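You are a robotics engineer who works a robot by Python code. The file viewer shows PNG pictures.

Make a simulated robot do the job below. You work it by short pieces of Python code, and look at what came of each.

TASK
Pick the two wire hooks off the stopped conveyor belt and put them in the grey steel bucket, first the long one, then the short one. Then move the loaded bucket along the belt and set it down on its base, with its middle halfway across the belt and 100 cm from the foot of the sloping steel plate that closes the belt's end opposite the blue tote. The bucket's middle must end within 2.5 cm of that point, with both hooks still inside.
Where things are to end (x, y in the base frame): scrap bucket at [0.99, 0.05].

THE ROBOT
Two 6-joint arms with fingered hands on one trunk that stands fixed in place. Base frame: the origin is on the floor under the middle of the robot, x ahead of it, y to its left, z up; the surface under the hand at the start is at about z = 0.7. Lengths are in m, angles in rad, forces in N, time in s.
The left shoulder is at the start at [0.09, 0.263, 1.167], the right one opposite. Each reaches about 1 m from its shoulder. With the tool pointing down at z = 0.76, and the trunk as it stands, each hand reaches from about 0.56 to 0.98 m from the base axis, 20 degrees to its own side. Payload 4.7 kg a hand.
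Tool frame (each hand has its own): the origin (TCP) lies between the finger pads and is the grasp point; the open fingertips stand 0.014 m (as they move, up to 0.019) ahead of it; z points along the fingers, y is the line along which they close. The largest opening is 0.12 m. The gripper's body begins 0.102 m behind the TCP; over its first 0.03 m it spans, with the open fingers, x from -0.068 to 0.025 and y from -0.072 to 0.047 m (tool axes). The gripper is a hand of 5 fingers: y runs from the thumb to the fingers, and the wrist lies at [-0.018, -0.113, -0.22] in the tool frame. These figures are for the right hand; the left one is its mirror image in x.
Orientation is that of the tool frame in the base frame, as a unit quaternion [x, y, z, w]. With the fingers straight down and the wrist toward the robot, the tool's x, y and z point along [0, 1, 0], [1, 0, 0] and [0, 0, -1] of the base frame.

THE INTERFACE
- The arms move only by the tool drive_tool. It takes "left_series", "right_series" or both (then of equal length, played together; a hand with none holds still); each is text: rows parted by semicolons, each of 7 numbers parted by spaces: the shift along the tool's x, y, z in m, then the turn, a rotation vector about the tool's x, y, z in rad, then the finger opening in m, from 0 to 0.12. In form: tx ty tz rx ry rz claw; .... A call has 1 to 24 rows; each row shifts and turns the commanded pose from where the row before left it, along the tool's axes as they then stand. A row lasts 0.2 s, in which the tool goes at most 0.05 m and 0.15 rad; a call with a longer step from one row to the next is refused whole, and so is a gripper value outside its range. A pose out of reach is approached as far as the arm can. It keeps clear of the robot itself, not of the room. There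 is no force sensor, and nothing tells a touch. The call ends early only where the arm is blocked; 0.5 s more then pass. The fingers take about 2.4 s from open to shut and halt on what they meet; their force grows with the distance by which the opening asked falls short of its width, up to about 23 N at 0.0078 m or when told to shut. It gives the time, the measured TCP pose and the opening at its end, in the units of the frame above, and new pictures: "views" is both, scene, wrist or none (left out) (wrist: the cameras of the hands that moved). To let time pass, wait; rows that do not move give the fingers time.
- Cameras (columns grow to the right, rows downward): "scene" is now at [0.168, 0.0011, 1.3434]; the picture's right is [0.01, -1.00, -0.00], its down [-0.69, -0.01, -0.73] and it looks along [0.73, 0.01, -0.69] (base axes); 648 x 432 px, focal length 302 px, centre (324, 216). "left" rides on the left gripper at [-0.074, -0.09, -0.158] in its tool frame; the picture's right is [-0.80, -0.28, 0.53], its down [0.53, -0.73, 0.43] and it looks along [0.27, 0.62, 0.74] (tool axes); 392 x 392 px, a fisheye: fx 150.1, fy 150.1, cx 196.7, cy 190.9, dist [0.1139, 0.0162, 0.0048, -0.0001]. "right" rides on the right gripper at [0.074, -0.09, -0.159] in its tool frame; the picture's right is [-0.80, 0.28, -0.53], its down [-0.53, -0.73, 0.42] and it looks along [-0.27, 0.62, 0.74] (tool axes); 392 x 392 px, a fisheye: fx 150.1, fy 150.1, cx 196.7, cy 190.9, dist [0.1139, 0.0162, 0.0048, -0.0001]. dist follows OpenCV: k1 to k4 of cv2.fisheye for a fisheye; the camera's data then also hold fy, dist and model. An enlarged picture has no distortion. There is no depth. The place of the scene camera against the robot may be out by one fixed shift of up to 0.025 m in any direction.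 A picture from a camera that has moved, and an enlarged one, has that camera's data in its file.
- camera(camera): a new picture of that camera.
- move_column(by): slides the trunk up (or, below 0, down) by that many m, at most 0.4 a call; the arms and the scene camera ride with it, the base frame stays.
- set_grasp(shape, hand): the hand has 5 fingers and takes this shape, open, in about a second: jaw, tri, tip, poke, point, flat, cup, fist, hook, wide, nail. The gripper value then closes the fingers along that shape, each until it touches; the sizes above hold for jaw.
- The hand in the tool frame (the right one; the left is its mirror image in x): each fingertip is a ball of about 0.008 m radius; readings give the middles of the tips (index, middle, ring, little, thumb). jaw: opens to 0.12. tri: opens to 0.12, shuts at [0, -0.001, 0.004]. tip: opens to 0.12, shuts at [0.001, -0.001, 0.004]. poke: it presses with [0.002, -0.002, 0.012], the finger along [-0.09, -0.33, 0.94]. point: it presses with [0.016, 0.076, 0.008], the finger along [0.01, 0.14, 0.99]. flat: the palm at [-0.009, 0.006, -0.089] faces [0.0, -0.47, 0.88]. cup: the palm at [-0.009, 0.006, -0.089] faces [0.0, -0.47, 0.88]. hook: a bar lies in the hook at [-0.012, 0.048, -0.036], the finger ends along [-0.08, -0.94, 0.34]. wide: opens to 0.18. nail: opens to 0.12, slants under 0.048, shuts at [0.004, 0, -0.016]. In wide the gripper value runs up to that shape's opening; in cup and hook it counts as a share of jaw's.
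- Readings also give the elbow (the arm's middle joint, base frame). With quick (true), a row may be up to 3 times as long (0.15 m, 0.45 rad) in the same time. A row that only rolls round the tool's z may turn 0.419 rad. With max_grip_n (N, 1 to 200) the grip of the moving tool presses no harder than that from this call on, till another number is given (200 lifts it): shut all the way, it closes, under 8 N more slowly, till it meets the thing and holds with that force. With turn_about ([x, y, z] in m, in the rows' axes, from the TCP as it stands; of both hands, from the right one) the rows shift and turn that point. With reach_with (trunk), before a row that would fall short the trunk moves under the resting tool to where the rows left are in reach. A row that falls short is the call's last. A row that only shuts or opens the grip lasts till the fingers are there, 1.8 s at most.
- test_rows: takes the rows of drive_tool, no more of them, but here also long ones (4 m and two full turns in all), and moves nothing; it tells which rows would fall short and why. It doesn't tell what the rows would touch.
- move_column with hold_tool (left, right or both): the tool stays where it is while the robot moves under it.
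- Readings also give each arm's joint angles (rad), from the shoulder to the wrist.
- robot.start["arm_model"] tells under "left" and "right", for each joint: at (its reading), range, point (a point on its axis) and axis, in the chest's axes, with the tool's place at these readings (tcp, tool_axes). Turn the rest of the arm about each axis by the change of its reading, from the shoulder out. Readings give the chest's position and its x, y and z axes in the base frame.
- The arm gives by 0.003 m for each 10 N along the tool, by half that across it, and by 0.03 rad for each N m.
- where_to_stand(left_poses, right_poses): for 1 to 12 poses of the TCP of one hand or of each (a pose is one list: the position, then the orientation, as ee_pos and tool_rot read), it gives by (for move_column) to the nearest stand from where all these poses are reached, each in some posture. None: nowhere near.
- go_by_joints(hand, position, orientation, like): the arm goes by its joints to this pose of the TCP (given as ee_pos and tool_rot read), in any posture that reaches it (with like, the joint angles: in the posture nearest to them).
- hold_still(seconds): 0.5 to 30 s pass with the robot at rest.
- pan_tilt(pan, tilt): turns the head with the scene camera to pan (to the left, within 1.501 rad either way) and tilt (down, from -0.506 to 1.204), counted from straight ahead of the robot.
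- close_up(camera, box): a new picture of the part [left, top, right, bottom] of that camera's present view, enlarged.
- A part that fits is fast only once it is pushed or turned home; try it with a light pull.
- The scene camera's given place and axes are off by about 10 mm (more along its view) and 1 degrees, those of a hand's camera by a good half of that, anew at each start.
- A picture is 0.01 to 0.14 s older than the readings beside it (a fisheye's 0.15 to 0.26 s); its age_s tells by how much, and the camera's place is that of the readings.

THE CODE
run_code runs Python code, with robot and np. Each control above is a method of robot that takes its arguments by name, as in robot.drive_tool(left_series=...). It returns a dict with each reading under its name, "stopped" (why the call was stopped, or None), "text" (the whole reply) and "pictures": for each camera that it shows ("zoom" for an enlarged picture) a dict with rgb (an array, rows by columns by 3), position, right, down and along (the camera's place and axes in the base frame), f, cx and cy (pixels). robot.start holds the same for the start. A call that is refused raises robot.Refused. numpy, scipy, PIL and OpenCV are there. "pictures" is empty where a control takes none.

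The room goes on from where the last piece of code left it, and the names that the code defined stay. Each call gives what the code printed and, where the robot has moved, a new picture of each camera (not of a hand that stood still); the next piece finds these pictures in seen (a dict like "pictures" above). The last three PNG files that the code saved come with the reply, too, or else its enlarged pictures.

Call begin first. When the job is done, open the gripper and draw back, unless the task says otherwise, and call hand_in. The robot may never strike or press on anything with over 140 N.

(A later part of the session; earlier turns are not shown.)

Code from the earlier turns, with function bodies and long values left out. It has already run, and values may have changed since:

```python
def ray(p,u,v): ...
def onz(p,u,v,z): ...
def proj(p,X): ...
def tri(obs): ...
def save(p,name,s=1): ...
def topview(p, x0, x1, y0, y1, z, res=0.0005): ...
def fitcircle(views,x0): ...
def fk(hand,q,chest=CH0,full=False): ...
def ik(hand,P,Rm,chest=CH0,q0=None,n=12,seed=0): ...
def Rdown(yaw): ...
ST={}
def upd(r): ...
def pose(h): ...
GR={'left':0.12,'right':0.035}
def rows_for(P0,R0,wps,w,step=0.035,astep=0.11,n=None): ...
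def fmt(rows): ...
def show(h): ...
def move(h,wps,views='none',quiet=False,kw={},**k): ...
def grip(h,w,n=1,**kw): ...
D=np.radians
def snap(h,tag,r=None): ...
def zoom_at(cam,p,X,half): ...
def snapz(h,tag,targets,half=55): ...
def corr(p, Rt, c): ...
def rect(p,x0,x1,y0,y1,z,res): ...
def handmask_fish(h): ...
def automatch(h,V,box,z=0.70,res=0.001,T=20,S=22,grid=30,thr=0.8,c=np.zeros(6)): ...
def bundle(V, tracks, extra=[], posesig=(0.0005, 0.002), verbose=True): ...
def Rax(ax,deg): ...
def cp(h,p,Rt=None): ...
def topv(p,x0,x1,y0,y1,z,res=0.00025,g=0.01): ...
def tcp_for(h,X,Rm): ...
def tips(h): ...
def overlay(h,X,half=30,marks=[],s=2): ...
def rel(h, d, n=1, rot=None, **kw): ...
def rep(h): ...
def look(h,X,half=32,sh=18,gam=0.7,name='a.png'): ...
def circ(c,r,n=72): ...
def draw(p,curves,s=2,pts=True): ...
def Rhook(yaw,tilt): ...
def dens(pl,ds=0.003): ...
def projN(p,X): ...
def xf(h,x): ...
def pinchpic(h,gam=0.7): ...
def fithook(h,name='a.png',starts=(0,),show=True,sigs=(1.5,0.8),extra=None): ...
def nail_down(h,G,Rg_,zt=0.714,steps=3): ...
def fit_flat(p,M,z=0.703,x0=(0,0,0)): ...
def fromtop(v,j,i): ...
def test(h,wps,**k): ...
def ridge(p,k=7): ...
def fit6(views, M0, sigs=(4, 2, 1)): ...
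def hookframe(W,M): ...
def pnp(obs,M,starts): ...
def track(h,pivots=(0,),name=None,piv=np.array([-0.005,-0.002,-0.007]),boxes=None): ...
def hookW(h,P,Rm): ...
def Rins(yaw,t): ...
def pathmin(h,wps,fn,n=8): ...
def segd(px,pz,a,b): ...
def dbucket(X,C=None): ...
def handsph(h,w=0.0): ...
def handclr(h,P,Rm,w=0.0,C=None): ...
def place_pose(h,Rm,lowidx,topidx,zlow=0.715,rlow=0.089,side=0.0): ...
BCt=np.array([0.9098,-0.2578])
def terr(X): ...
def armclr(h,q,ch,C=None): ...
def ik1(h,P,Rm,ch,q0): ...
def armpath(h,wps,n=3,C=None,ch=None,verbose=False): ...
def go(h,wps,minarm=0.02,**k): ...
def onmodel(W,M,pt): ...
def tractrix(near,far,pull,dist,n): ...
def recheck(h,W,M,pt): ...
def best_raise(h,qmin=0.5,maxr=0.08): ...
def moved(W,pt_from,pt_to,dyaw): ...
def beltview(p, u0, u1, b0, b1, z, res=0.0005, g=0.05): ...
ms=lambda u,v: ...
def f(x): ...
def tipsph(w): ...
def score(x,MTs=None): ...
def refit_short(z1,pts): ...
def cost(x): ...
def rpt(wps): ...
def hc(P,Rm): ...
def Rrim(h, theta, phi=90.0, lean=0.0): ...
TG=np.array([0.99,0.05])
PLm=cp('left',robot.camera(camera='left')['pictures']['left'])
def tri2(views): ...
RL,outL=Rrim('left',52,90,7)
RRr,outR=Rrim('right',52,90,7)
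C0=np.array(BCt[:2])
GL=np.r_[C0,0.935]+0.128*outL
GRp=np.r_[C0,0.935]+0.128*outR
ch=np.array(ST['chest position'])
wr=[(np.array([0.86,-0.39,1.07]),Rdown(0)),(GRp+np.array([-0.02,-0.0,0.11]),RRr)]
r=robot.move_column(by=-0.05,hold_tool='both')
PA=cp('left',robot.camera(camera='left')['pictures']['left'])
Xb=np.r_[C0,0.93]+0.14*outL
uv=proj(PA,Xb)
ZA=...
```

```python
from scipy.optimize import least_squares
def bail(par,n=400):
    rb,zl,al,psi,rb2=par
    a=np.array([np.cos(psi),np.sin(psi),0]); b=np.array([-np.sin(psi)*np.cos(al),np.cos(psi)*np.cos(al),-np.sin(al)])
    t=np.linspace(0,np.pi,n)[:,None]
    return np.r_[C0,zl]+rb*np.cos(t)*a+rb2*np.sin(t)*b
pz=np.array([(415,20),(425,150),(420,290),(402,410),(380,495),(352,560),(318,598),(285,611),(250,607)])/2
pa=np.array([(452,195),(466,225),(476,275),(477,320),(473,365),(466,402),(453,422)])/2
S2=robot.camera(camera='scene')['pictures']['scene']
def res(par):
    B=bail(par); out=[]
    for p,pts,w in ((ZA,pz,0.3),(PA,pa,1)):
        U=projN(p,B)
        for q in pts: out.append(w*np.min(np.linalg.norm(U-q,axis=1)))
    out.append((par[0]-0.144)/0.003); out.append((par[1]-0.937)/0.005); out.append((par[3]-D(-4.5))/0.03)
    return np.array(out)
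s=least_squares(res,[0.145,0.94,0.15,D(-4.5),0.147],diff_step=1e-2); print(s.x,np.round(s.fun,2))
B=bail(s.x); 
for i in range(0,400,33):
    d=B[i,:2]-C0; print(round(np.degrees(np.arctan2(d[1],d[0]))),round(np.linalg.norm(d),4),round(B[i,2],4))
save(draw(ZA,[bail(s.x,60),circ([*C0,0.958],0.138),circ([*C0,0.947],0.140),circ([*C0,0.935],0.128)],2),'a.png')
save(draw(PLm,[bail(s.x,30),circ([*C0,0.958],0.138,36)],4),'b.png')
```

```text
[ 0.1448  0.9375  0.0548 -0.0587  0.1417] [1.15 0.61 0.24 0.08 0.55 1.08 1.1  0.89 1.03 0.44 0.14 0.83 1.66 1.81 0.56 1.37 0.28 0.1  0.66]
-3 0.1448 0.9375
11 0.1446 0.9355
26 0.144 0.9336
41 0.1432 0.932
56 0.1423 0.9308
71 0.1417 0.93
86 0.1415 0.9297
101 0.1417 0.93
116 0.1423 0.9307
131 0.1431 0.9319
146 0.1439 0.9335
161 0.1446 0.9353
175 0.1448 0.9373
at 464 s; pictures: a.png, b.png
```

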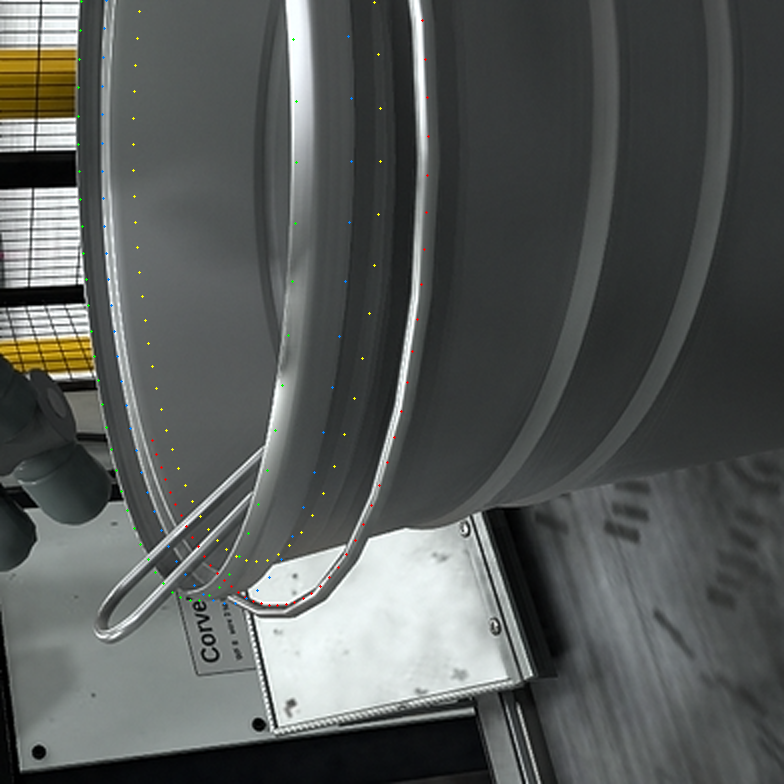

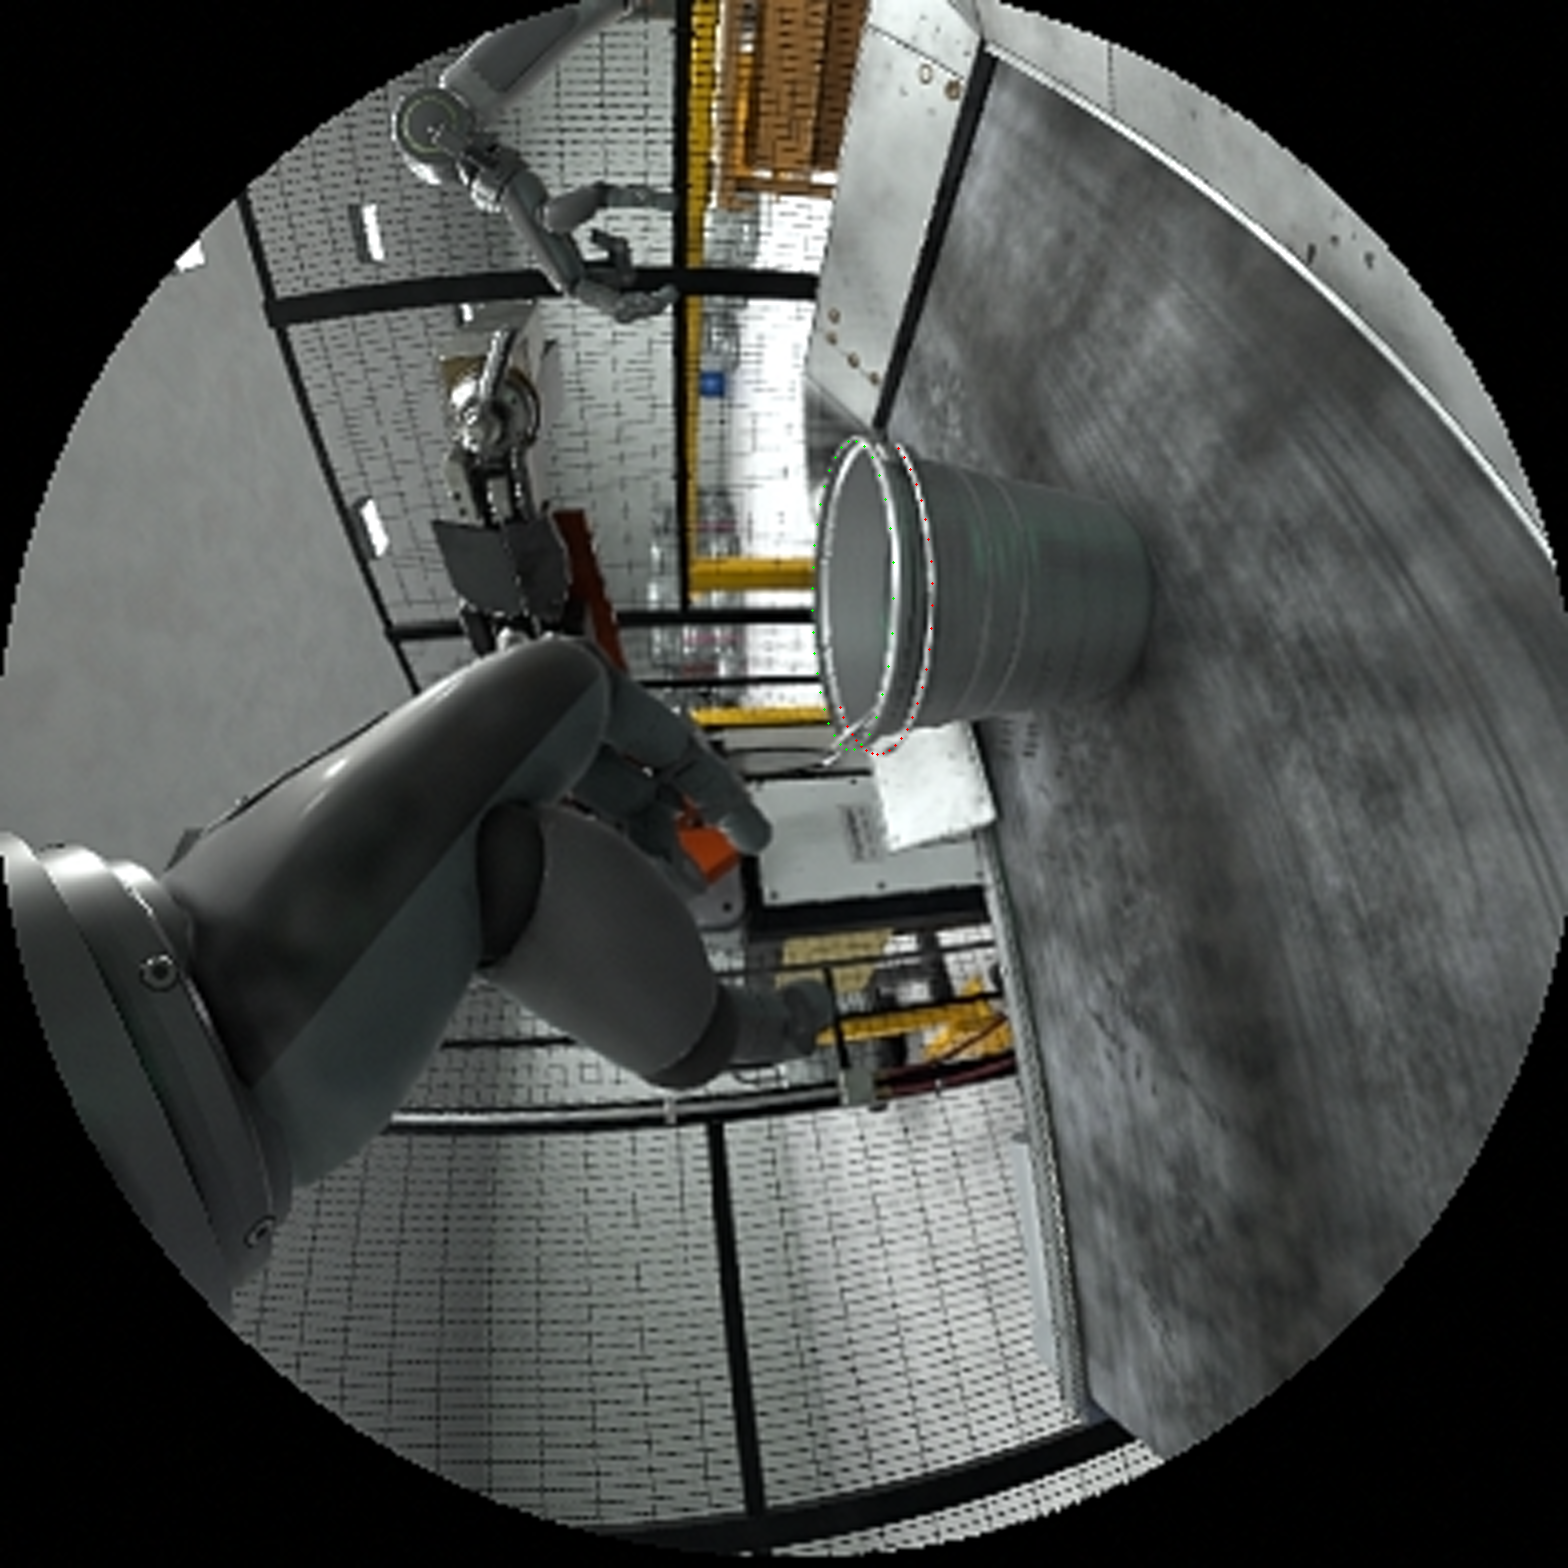

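```python
GL=np.r_[C0,0.943]+0.130*outL; GRp=np.r_[C0,0.937]+0.128*outR
GR['left']=0.06; GR['right']=0.06
def move2(PL,PR,RLm=None,RRm=None,n=4,views='none',**kw):
    out={}
    for h,P,Rm in (('left',PL,RLm),('right',PR,RRm)):
        P0,R0=pose(h); Rm=R0 if Rm is None else Rm
        rows=rows_for(P0,R0,[(P,Rm)],GR[h],n=n)
        out[h+'_series']=fmt(rows)
    t=robot.test_rows(**out)
    if 'short' in t['text'] and 'no row' not in t['text'].lower(): print('TEST',t['text'][:400])
    r=robot.drive_tool(views=views,**out,**kw); upd(r)
    print('stopped',r['stopped']); show('left'); show('right'); return r
print(fmt(rows_for(*pose('left'),[(GL+np.array([0,0,0.05]),RL)],0.06,n=4)))
go('left',[(GL+np.array([-0.0,0,0.055]),RL)])
go('right',[(GRp+np.array([-0.0,0,0.06]),RRr)])
def both_look(tag=''):
    ims=[]
    for h,G in (('left',GL),('right',GRp)):
        p=cp(h,robot.camera(camera=h)['pictures'][h]); P=pose(h)[0]
        uv=proj(p,P+np.array([-0.01,0,-0.005]))
        z=cp(h,robot.close_up(camera=h,box=[int(uv[0]-60),int(uv[1]-60),int(uv[0]+60),int(uv[1]+60)])['pictures']['zoom'])
        ims.append((np.clip(z['rgb']/255.,0,1)**0.8*255).astype(np.uint8))
        globals()['Z'+h[0].upper()]=z; globals()['P'+h[0].upper()+'c']=p
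    save(np.hstack(ims),'both.png',2)
both_look()
```

```text
-0.00221 0.01409 0.00825 -0.00134 -0.00023 -0.00165 0.06000; -0.00223 0.01408 0.00827 -0.00134 -0.00023 -0.00165 0.06000; -0.00225 0.01406 0.00829 -0.00134 -0.00023 -0.00165 0.06000; -0.00227 0.01405 0.00831 -0.00134 -0.00023 -0.00165 0.06000
left P [ 0.9097 -0.1287  0.9982] y [ 0.0022 -0.9924  0.1232] z [ 0.7875 -0.0742 -0.6118] w 0.0603 q [1.225, -0.103, 0.0, 0.955, 0.538, -0.998, -1.388] chest z 1.1376 t 465.2
  err [-0.0001 -0.0009  0.0002] [-0.0014  0.001   0.0021]
right P [ 0.9116 -0.383   0.9971] y [-0.0022  0.9929  0.1188] z [ 0.7857  0.0752 -0.614 ] w 0.0594 q [1.002, 0.675, 0.0, 0.965, 1.391, -1.244, -1.866] chest z 1.1376 t 467.1
  err [0.0018 0.0028 0.0001] [-0.0031  0.0034  0.0026]
at 467 s; pictures: scene, right, left, both.png
```

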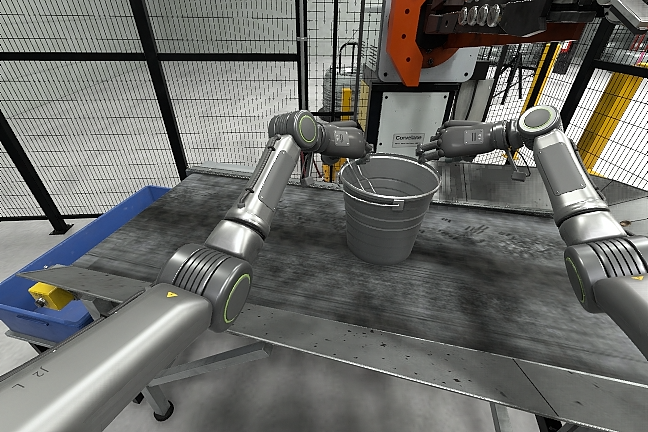

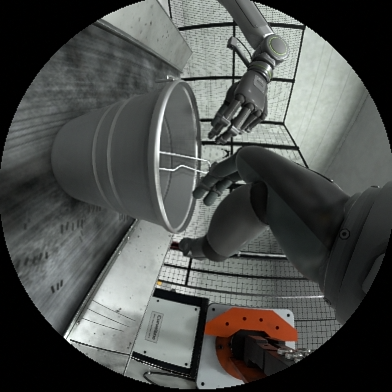

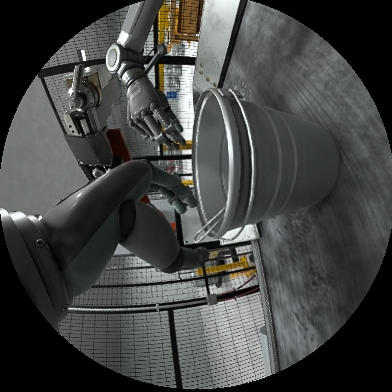

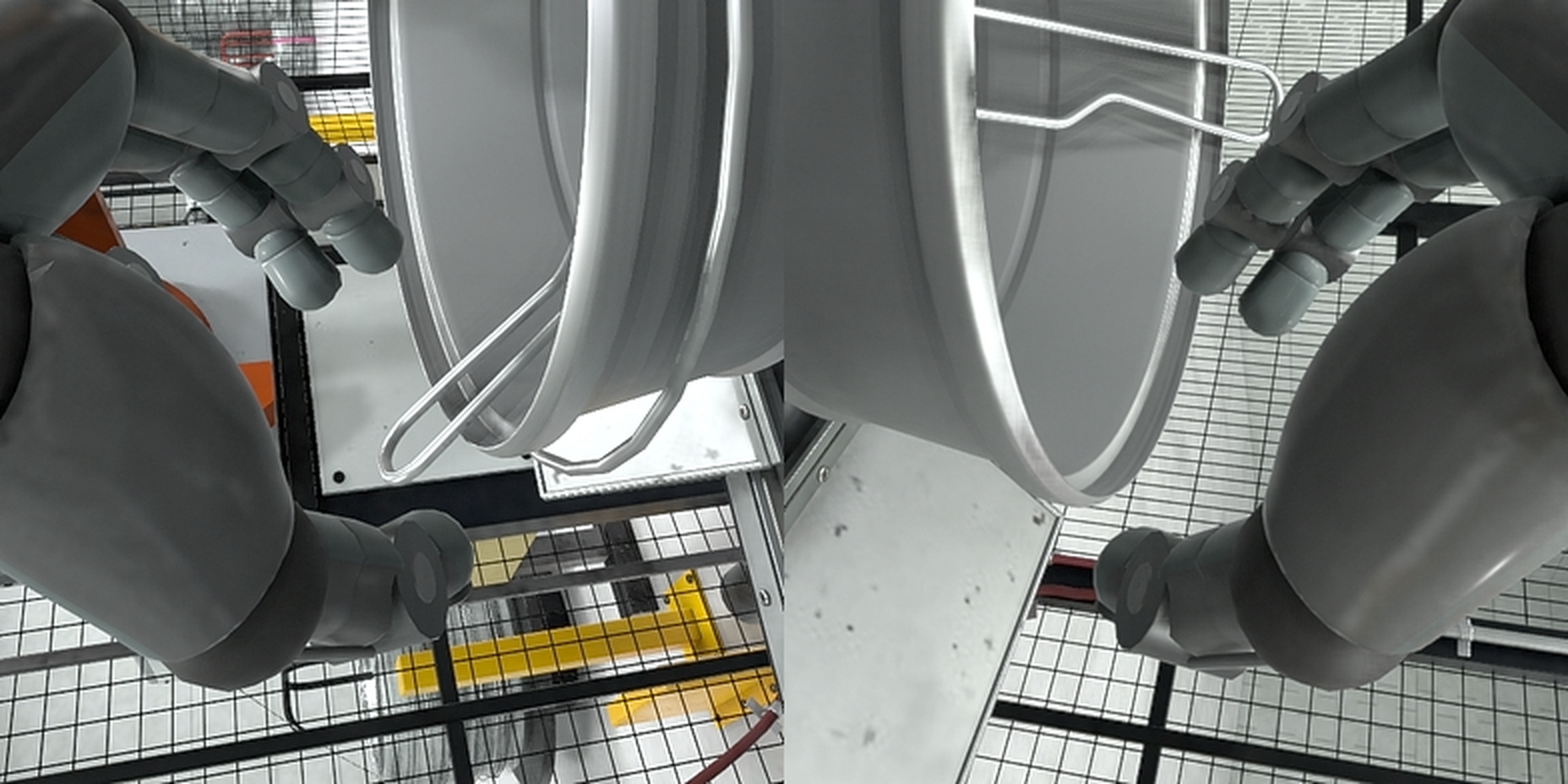

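```python
t=robot.test_rows(left_series='0 0 0 0 0 0 0.06',right_series='0 0 0 0 0 0 0.06'); print({k:v for k,v in t.items() if k not in ('pictures',)})
r=move2(GL+[0,0,0.025],GRp+[0,0,0.028],RL,RRr,n=4)
both_look()
cur=[circ([*C0,0.958],0.138,180),circ([*C0,0.947],0.140,180),circ([*C0,0.935],0.128,180)]
a=draw(ZL,cur,2); b=draw(ZR,cur,2); save(np.hstack([a,b]),'ov.png')
```

```text
{'stopped': None, 'text': 'every row is in reach\nleft fingertips at the last pose, as now bent (base frame): [[0.907, -0.168, 0.993], [0.919, -0.167, 1.009], [0.876, -0.113, 1.061], [0.877, -0.109, 1.076], [0.913, -0.089, 0.991]]\nright fingertips at the last pose, as now bent (base frame): [[0.908, -0.345, 0.991], [0.92, -0.347, 1.007], [0.876, -0.4, 1.06], [0.879, -0.404, 1.074], [0.912, -0.423, 0.991]]', 'every row is in reach': '', 'left fingertips at the last pose, as now bent (base frame)': [[0.907, -0.168, 0.993], [0.919, -0.167, 1.009], [0.876, -0.113, 1.061], [0.877, -0.109, 1.076], [0.913, -0.089, 0.991]], 'right fingertips at the last pose, as now bent (base frame)': [[0.908, -0.345, 0.991], [0.92, -0.347, 1.007], [0.876, -0.4, 1.06], [0.879, -0.404, 1.074], [0.912, -0.423, 0.991]]}
stopped None
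left P [ 0.9089 -0.1287  0.9685] y [ 0.0022 -0.9924  0.1232] z [ 0.7875 -0.0742 -0.6118] w 0.0603 q [1.183, -0.115, 0.0, 0.951, 0.536, -0.963, -1.422] chest z 1.1376 t 468.4
right P [ 0.9067 -0.3878  0.9658] y [0.0079 0.9928 0.1195] z [ 0.7927  0.0667 -0.606 ] w 0.0594 q [0.951, 0.665, 0.0, 0.979, 1.401, -1.208, -1.899] chest z 1.1376 t 468.4
at 468 s; pictures: scene, right, left, both.png, ov.png
```

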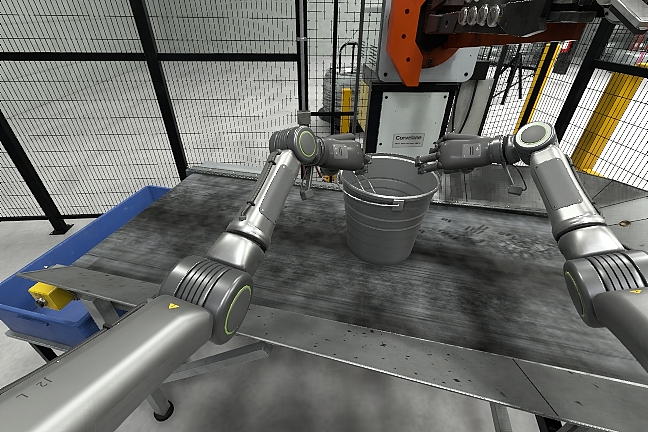

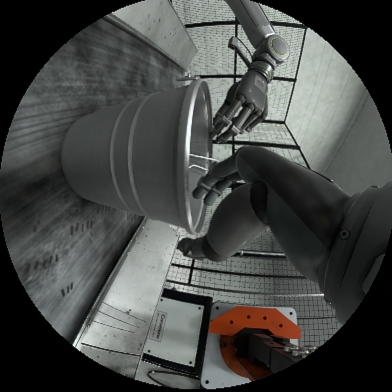

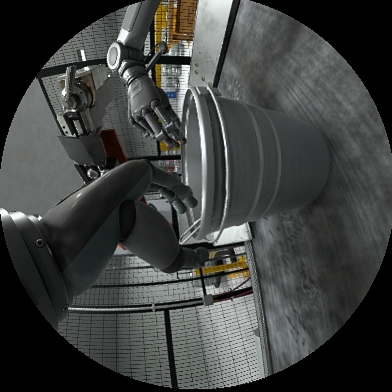

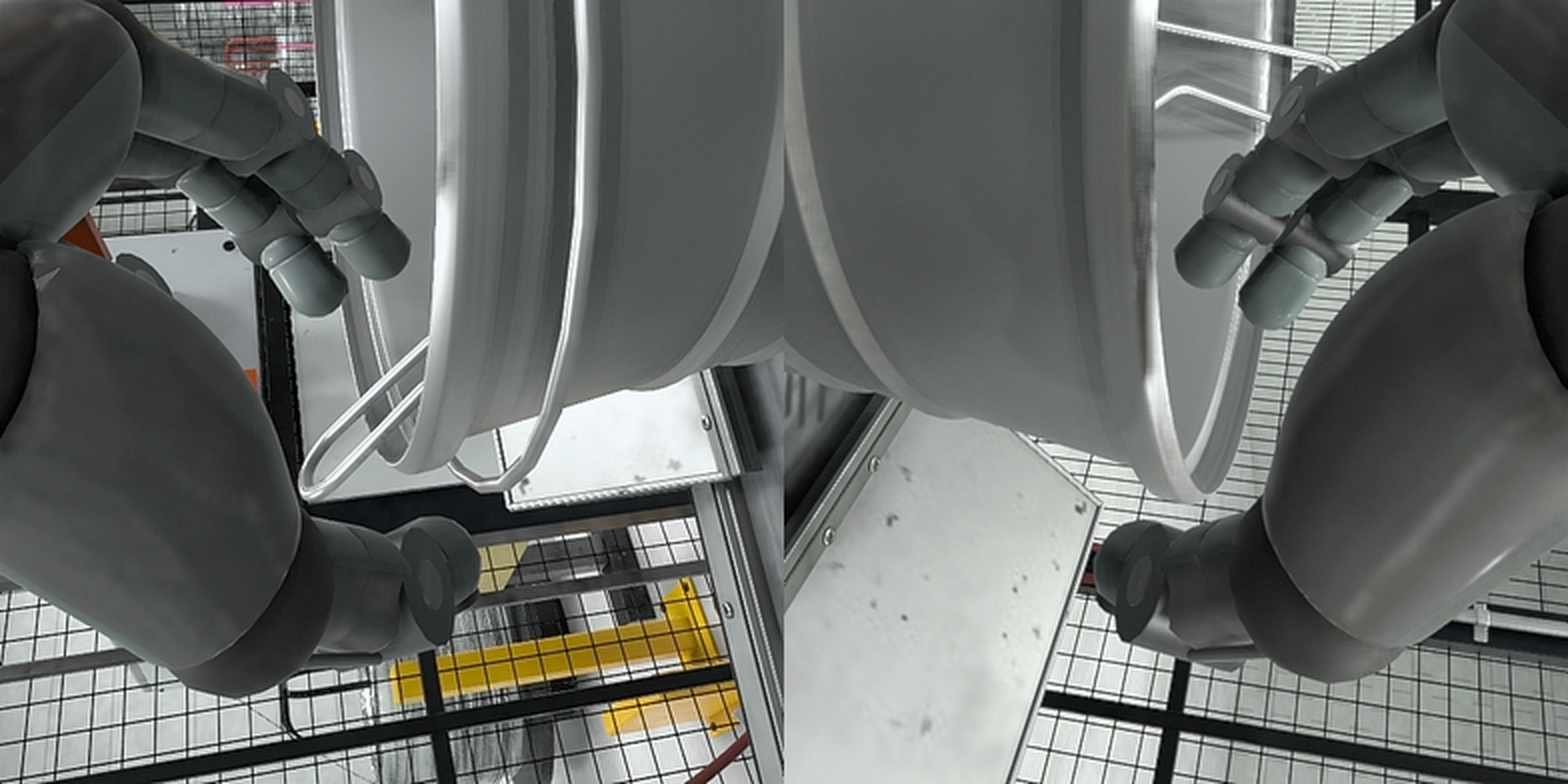

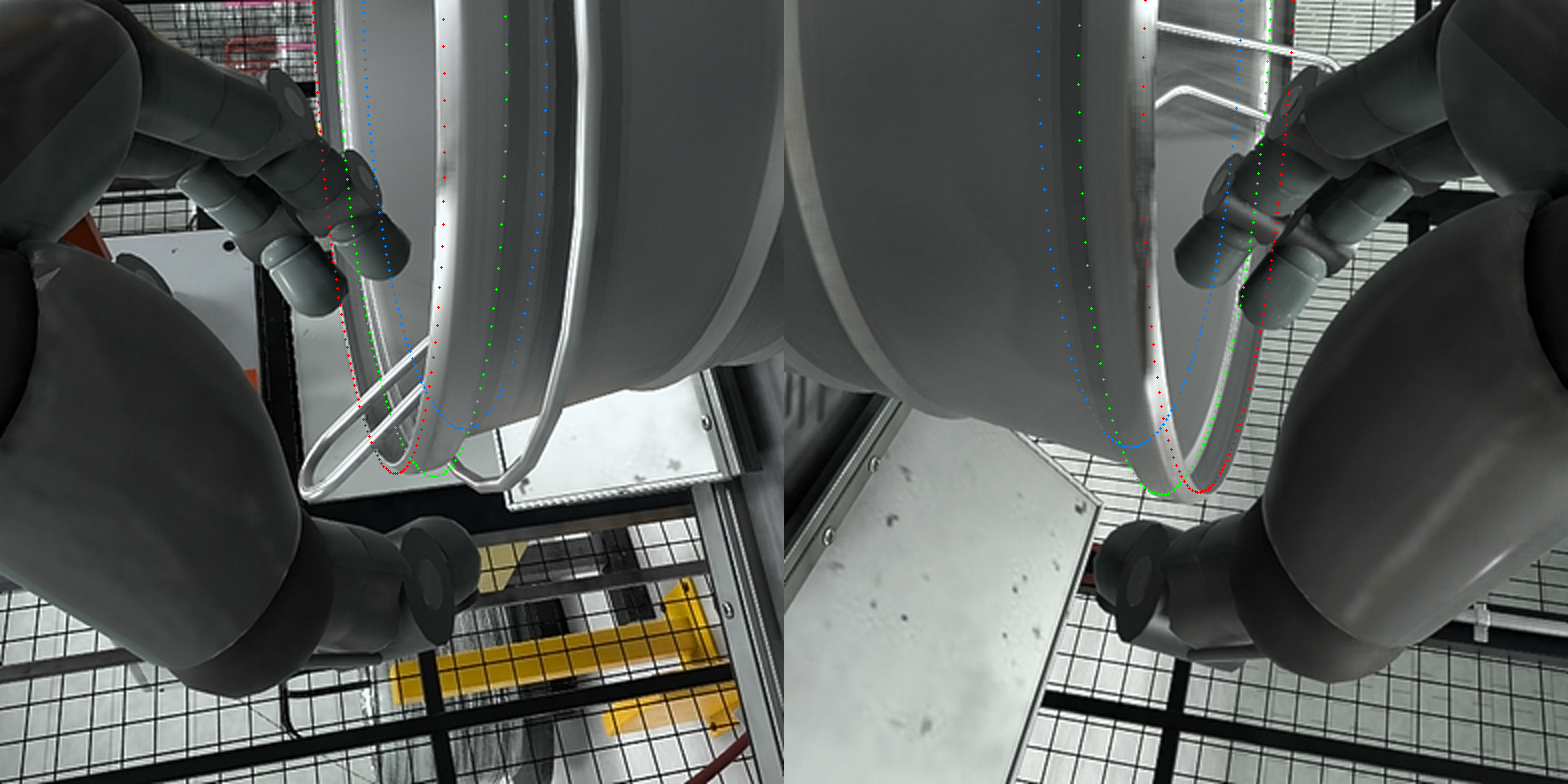

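```python
def rel2(dL,dR=None,n=4,views='none',**kw):
    dR=dL if dR is None else dR
    out={}
    for h,d in (('left',dL),('right',dR)):
        Rm=pose(h)[1]; dt=Rm.T@np.array(d,float)
        if np.ndim(n)==0: fr=[1.0/n]*n
        else: fr=np.array(n,float)/np.sum(n)
        out[h+'_series']='; '.join('%.6f %.6f %.6f 0 0 0 %.4f'%(*(dt*f),GR[h]) for f in fr)
    t=robot.test_rows(**out)
    assert 'every row is in reach' in t['text'], t['text']
    r=robot.drive_tool(views=views,**out,**kw); upd(r)
    print('stopped',r['stopped']); show('left'); show('right'); return r
r=rel2([0.0005,0,-0.025],[0.002,0.0,-0.028],n=5)
both_look()
```

```text
stopped None
left P [ 0.9101 -0.1274  0.9434] y [ 0.0022 -0.9924  0.1232] z [ 0.7875 -0.0742 -0.6118] w 0.0603 q [1.154, -0.124, 0.0, 0.93, 0.541, -0.925, -1.456] chest z 1.1376 t 469.9
right P [ 0.9095 -0.3872  0.9361] y [0.0079 0.9928 0.1195] z [ 0.7927  0.0667 -0.606 ] w 0.0594 q [0.927, 0.648, 0.0, 0.948, 1.41, -1.182, -1.95] chest z 1.1376 t 469.9
at 470 s; pictures: scene, right, left, both.png
```

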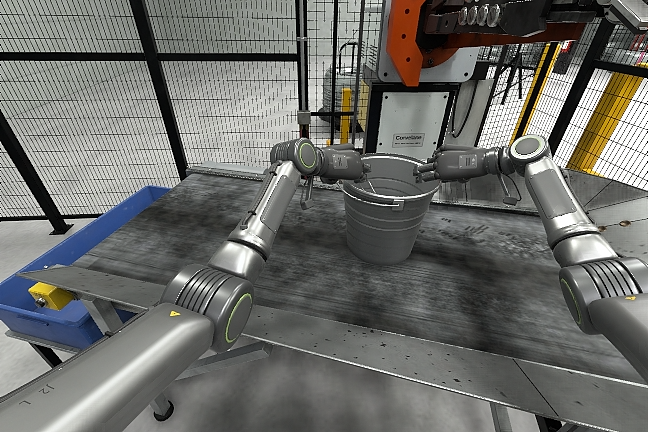

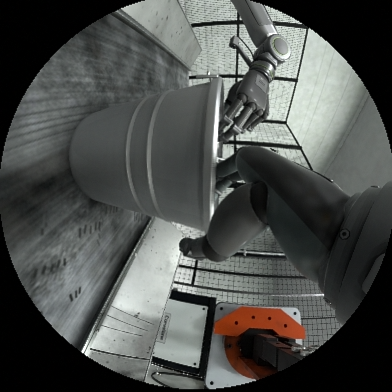

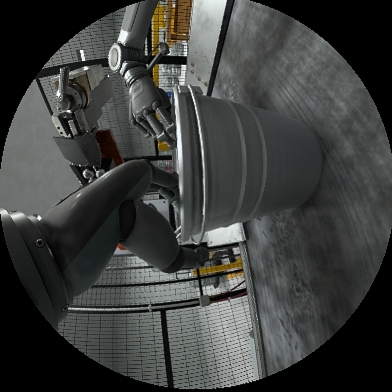

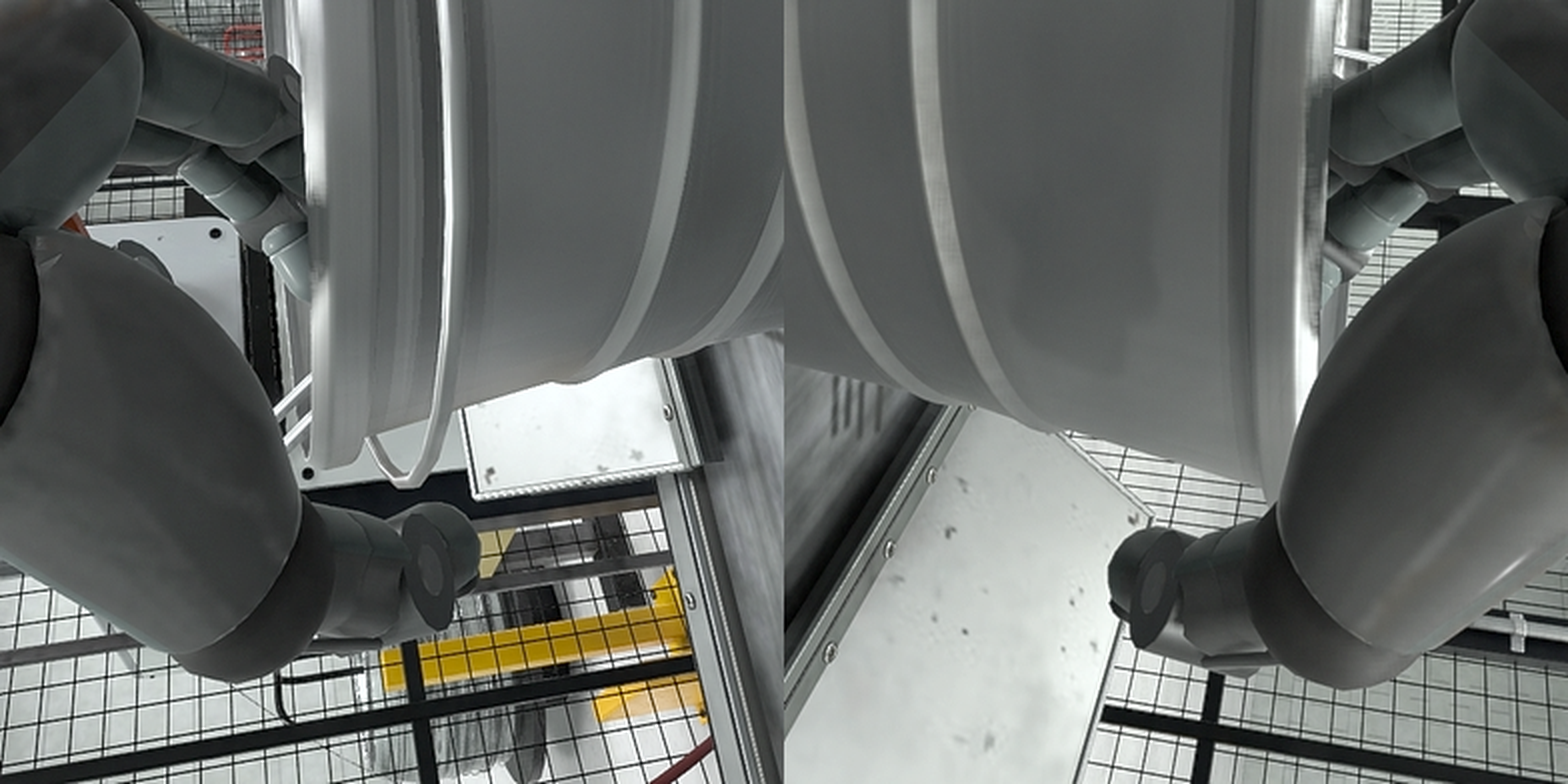

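```python
def grip2(wl,wr,n=1,**kw):
    GR['left']=wl; GR['right']=wr
    r=robot.drive_tool(left_series='; '.join(['0 0 0 0 0 0 %.4f'%wl]*n),right_series='; '.join(['0 0 0 0 0 0 %.4f'%wr]*n),views='none',**kw); upd(r)
    for h in ('left','right'):
        P,Rm=pose(h); T=np.array(r[h+'_fingertips'])[[0,1,4]]
        W=P+T@Rm.T
        print(h,'P',P,'w',r[h+'_width'],'tips y',T[:,1],'r',np.round(np.linalg.norm(W[:,:2]-C0,axis=1),4),'z',np.round(W[:,2],4))
    return r
r=grip2(0.036,0.030)
both_look()
```

```text
left P [ 0.9101 -0.1273  0.9436] w 0.0367 tips y [ 0.027   0.0271 -0.0274] r [0.1025 0.1049 0.1574] z [0.9368 0.9532 0.9379]
right P [ 0.9097 -0.3872  0.9364] w 0.0289 tips y [ 0.0235  0.0232 -0.0239] r [0.1047 0.1076 0.1529] z [0.9278 0.9452 0.9312]
at 472 s; pictures: scene, right, left, both.png
```

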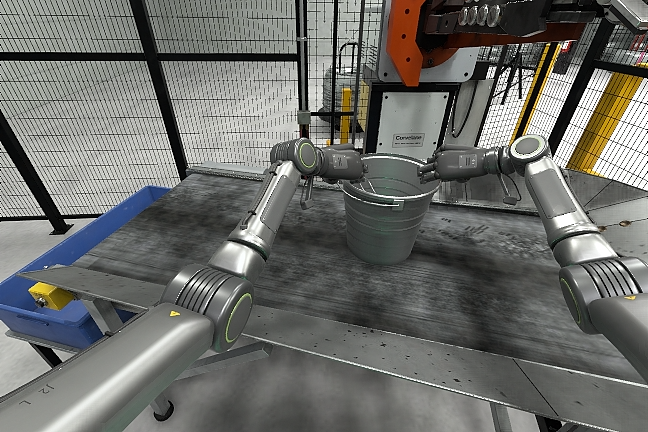

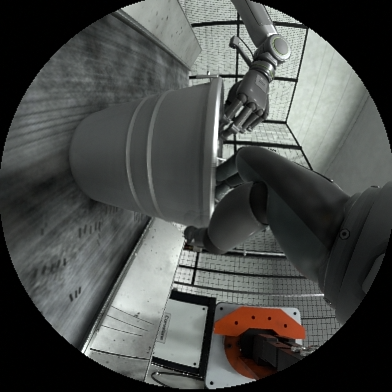

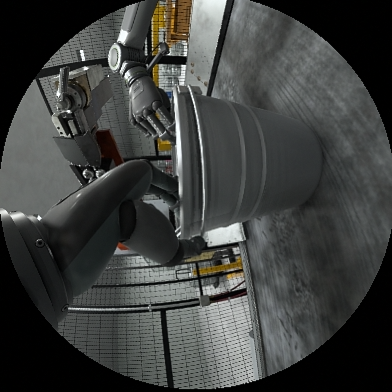

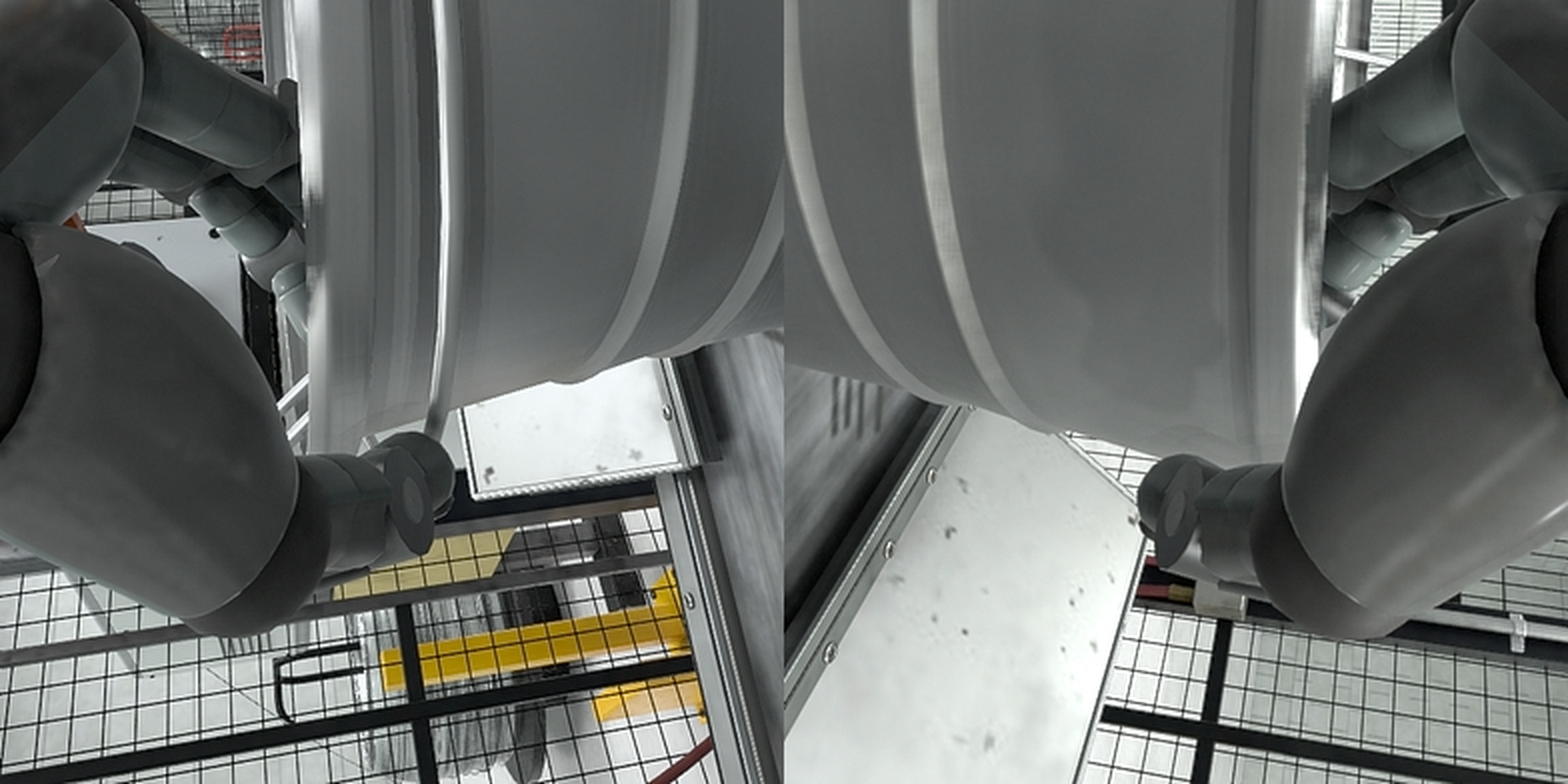

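```python
r=grip2(0.0,0.0,n=2,max_grip_n=6)
print(r['text'][:1200])
both_look()
```

```text
left P [ 0.9091 -0.1297  0.9443] w 0.0083 tips y [ 0.0073  0.0077 -0.0174] r [0.1197 0.1215 0.1453] z [0.9352 0.9508 0.9412]
right P [ 0.9095 -0.3875  0.9364] w 0.001 tips y [ 0.0076  0.0059 -0.0111] r [0.1208 0.125  0.1405] z [0.9264 0.943  0.9333]
t: 474.1
left_ee_pos: [0.9091, -0.1297, 0.9443]
left_tool_rot: [0.897, 0.027, 0.437, 0.055]
left_width: 0.0083
left_shape: tri
left_fingertips: [[-0.0095, 0.0073, 0.0042], [0.0108, 0.0077, 0.0047], [0.0301, -0.0094, -0.0717], [0.0433, -0.0096, -0.0791], [0.001, -0.0174, 0.0028]]
left_joint angles: [1.155, -0.126, 0.0, 0.93, 0.541, -0.927, -1.456]
left_elbow: [0.4579, 0.1327, 0.9765]
right_ee_pos: [0.9095, -0.3875, 0.9364]
right_tool_rot: [0.03, 0.896, 0.052, 0.44]
right_width: 0.001
right_shape: tri
right_fingertips: [[0.0101, 0.0076, 0.0049], [-0.0107, 0.0059, 0.0041], [-0.0308, -0.0082, -0.0735], [-0.0441, -0.0091, -0.0809], [-0.0002, -0.0111, 0.0032]]
right_joint angles: [0.929, 0.646, 0.0, 0.946, 1.41, -1.182, -1.951]
right_elbow: [0.4282, -0.4669, 0.985]
left joints allow a turn about the tool's z of: [0.698, -0.873]
right joints allow a turn about the tool's z of: [1.222, -1.396]
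trunk travel left (down, up): [-0.612, 0.328]
chest position: [0.0071, -0.0024, 1.1375]
chest axes: [[1.0, -0.0001, -0.0054], [0.0001, 1.0, 0.0024], [0.0054, -0.0024, 1.0]]
head pan, tilt: [-0.098, 0.599]
at 474 s; pictures: scene, right, left, both.png
```

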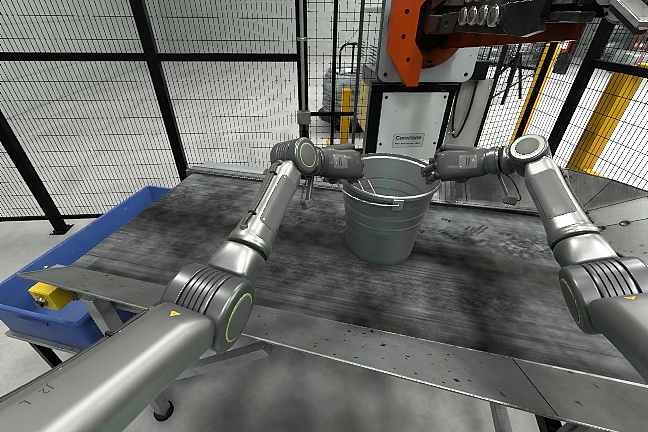

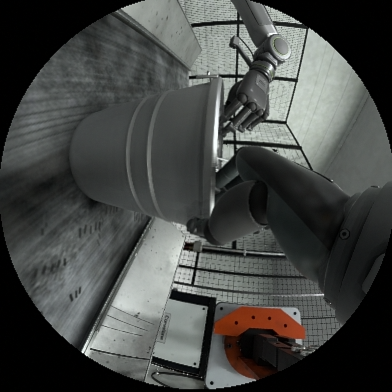

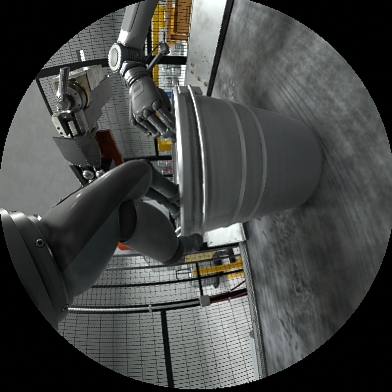

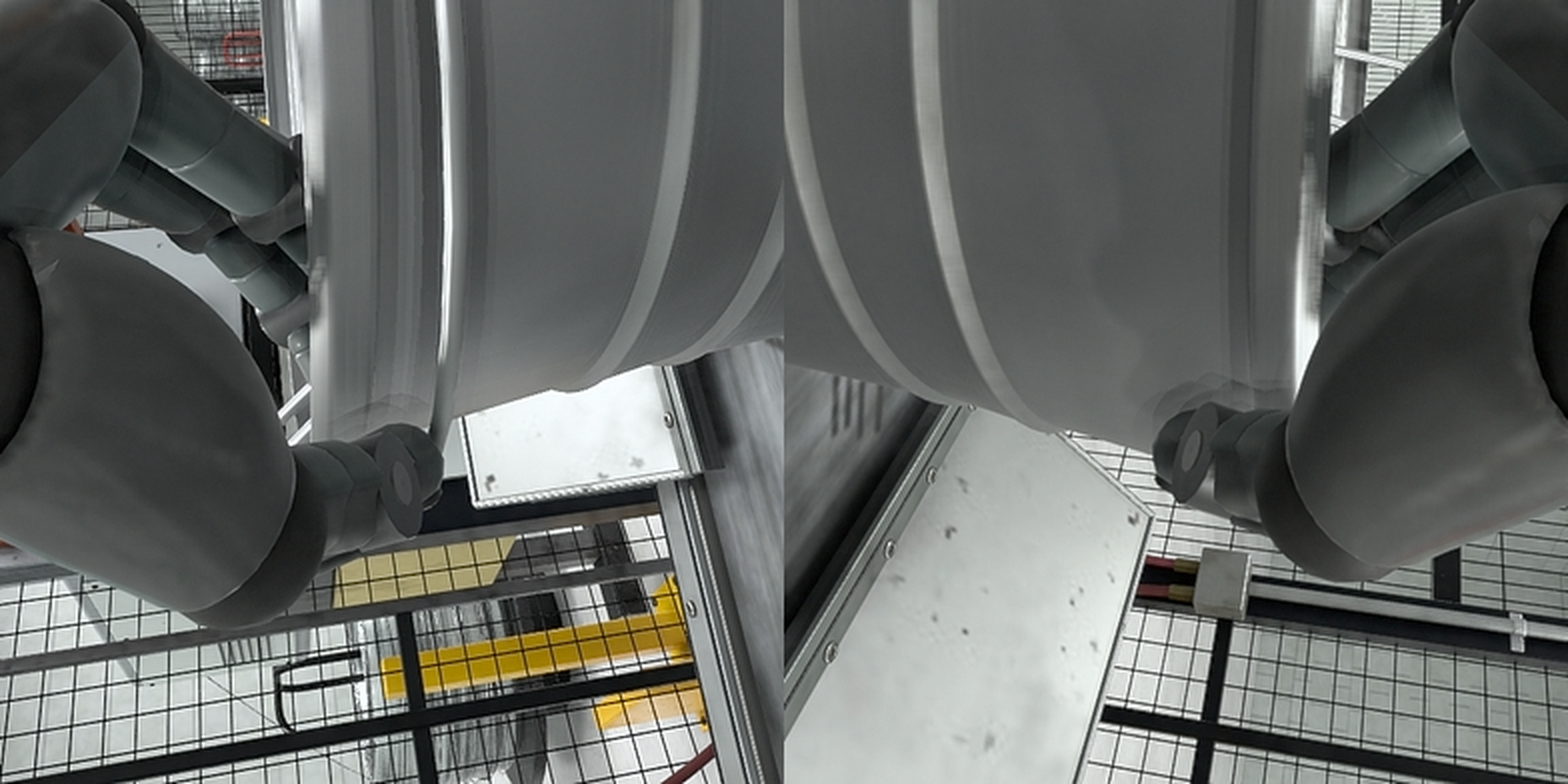

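```python
r=grip2(0.0,0.0,n=3,max_grip_n=200)
both_look()
PL0,PR0=PLc,PRc
S0=robot.camera(camera='scene')['pictures']['scene']
```

```text
left P [ 0.91   -0.1298  0.9457] w 0.0016 tips y [ 0.0043  0.0055 -0.0152] r [0.1226 0.124  0.1431] z [0.9361 0.9538 0.9437]
right P [ 0.9093 -0.3876  0.9363] w 0.0 tips y [ 0.0073  0.0059 -0.0089] r [0.1213 0.1251 0.1385] z [0.9266 0.9429 0.9336]
at 475 s; pictures: scene, left, both.png
```

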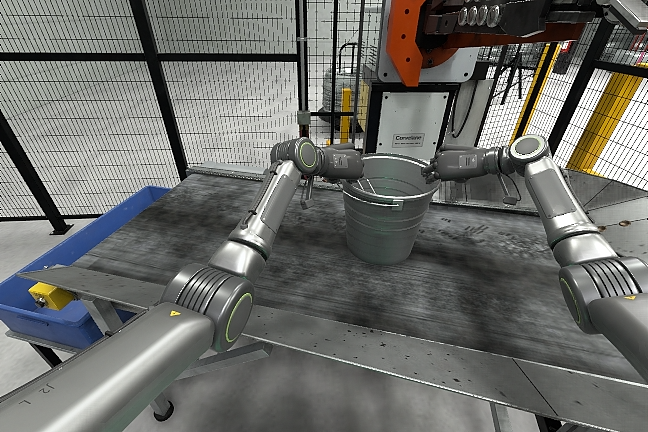

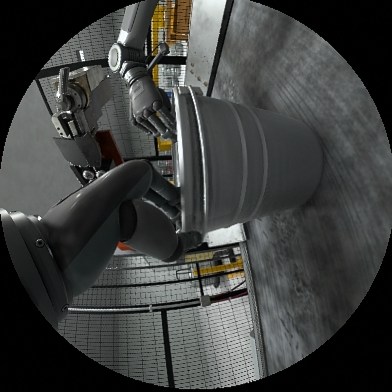

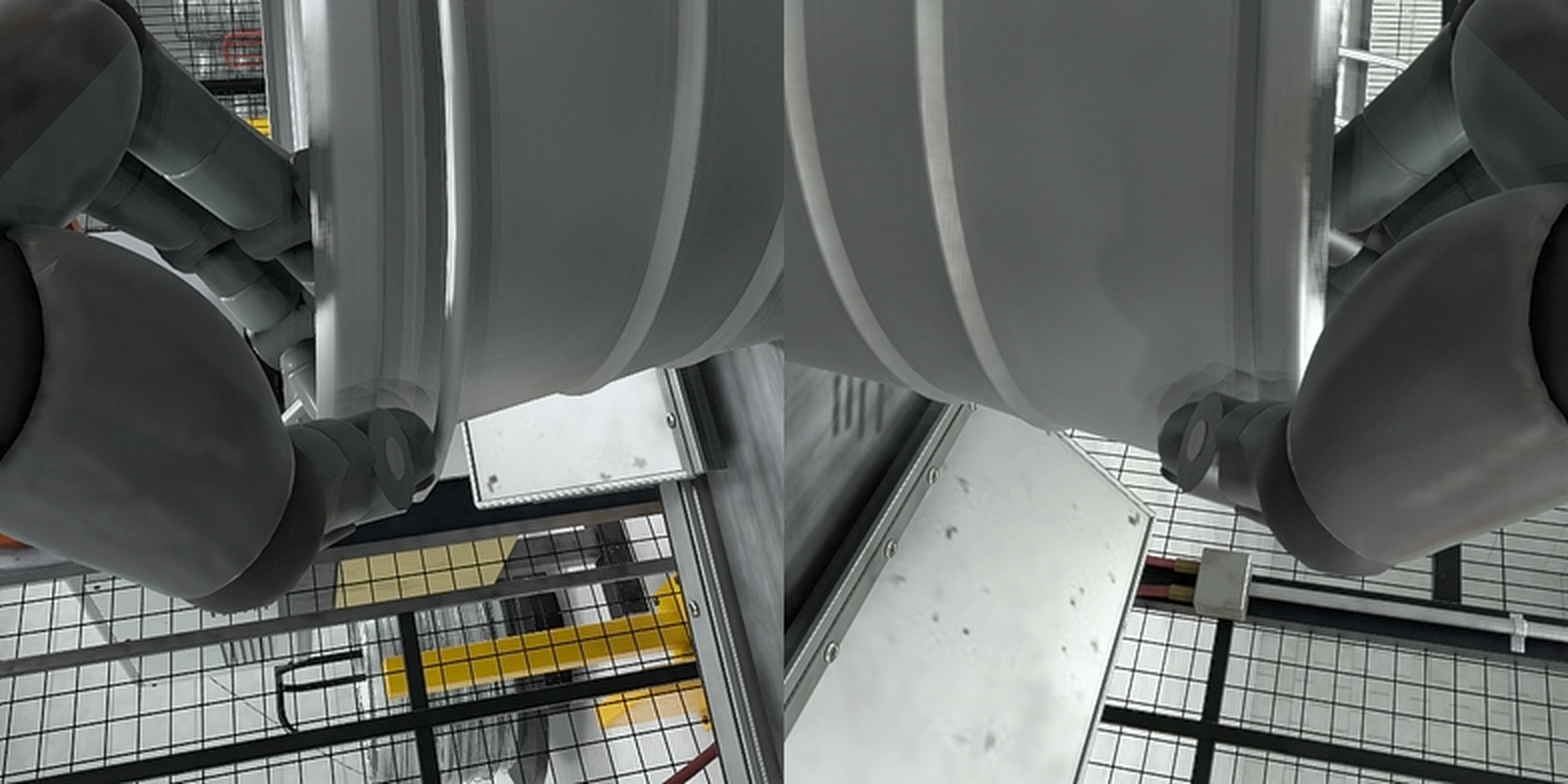

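```python
PLg,PRg=pose('left')[0].copy(),pose('right')[0].copy()
r=rel2([0,0,0.015],n=[1,1,1,1,1,1])
r=robot.hold_still(seconds=1.0); upd(r); show('left'); show('right')
both_look()
def blend(a,b):
    g=lambda p:p['rgb'].mean(2)
    A,B=g(a),g(b); return np.clip(np.dstack([A,B,B])*1.4,0,255).astype(np.uint8)
save(np.hstack([blend(PL0,PLc),blend(PR0,PRc)]),'bl.png',2)
S1=robot.camera(camera='scene')['pictures']['scene']
save(blend(S0,S1)[120:290,290:480],'bs.png',5)
```

```text
stopped None
left P [ 0.9104 -0.1287  0.9578] y [-0.0024 -0.9918  0.1276] z [ 0.7885 -0.0804 -0.6098] w 0.0018 q [1.164, -0.119, 0.0, 0.955, 0.541, -0.948, -1.438] chest z 1.1363 t 477.8
right P [ 0.9098 -0.3867  0.95  ] y [0.0064 0.9929 0.1186] z [ 0.7899  0.0678 -0.6095] w 0.0 q [0.939, 0.656, 0.0, 0.967, 1.405, -1.197, -1.918] chest z 1.1363 t 477.8
left P [ 0.9105 -0.1287  0.9582] y [-0.0015 -0.992   0.1259] z [ 0.7885 -0.0786 -0.61  ] w 0.0018 q [1.164, -0.119, 0.0, 0.956, 0.541, -0.948, -1.436] chest z 1.1363 t 478.8
right P [ 0.91   -0.3868  0.9502] y [0.0064 0.9929 0.1186] z [ 0.7899  0.0678 -0.6095] w 0.0 q [0.941, 0.656, 0.0, 0.967, 1.405, -1.197, -1.918] chest z 1.1363 t 478.8
at 479 s; pictures: scene, right, left, both.png, bl.png, bs.png
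```

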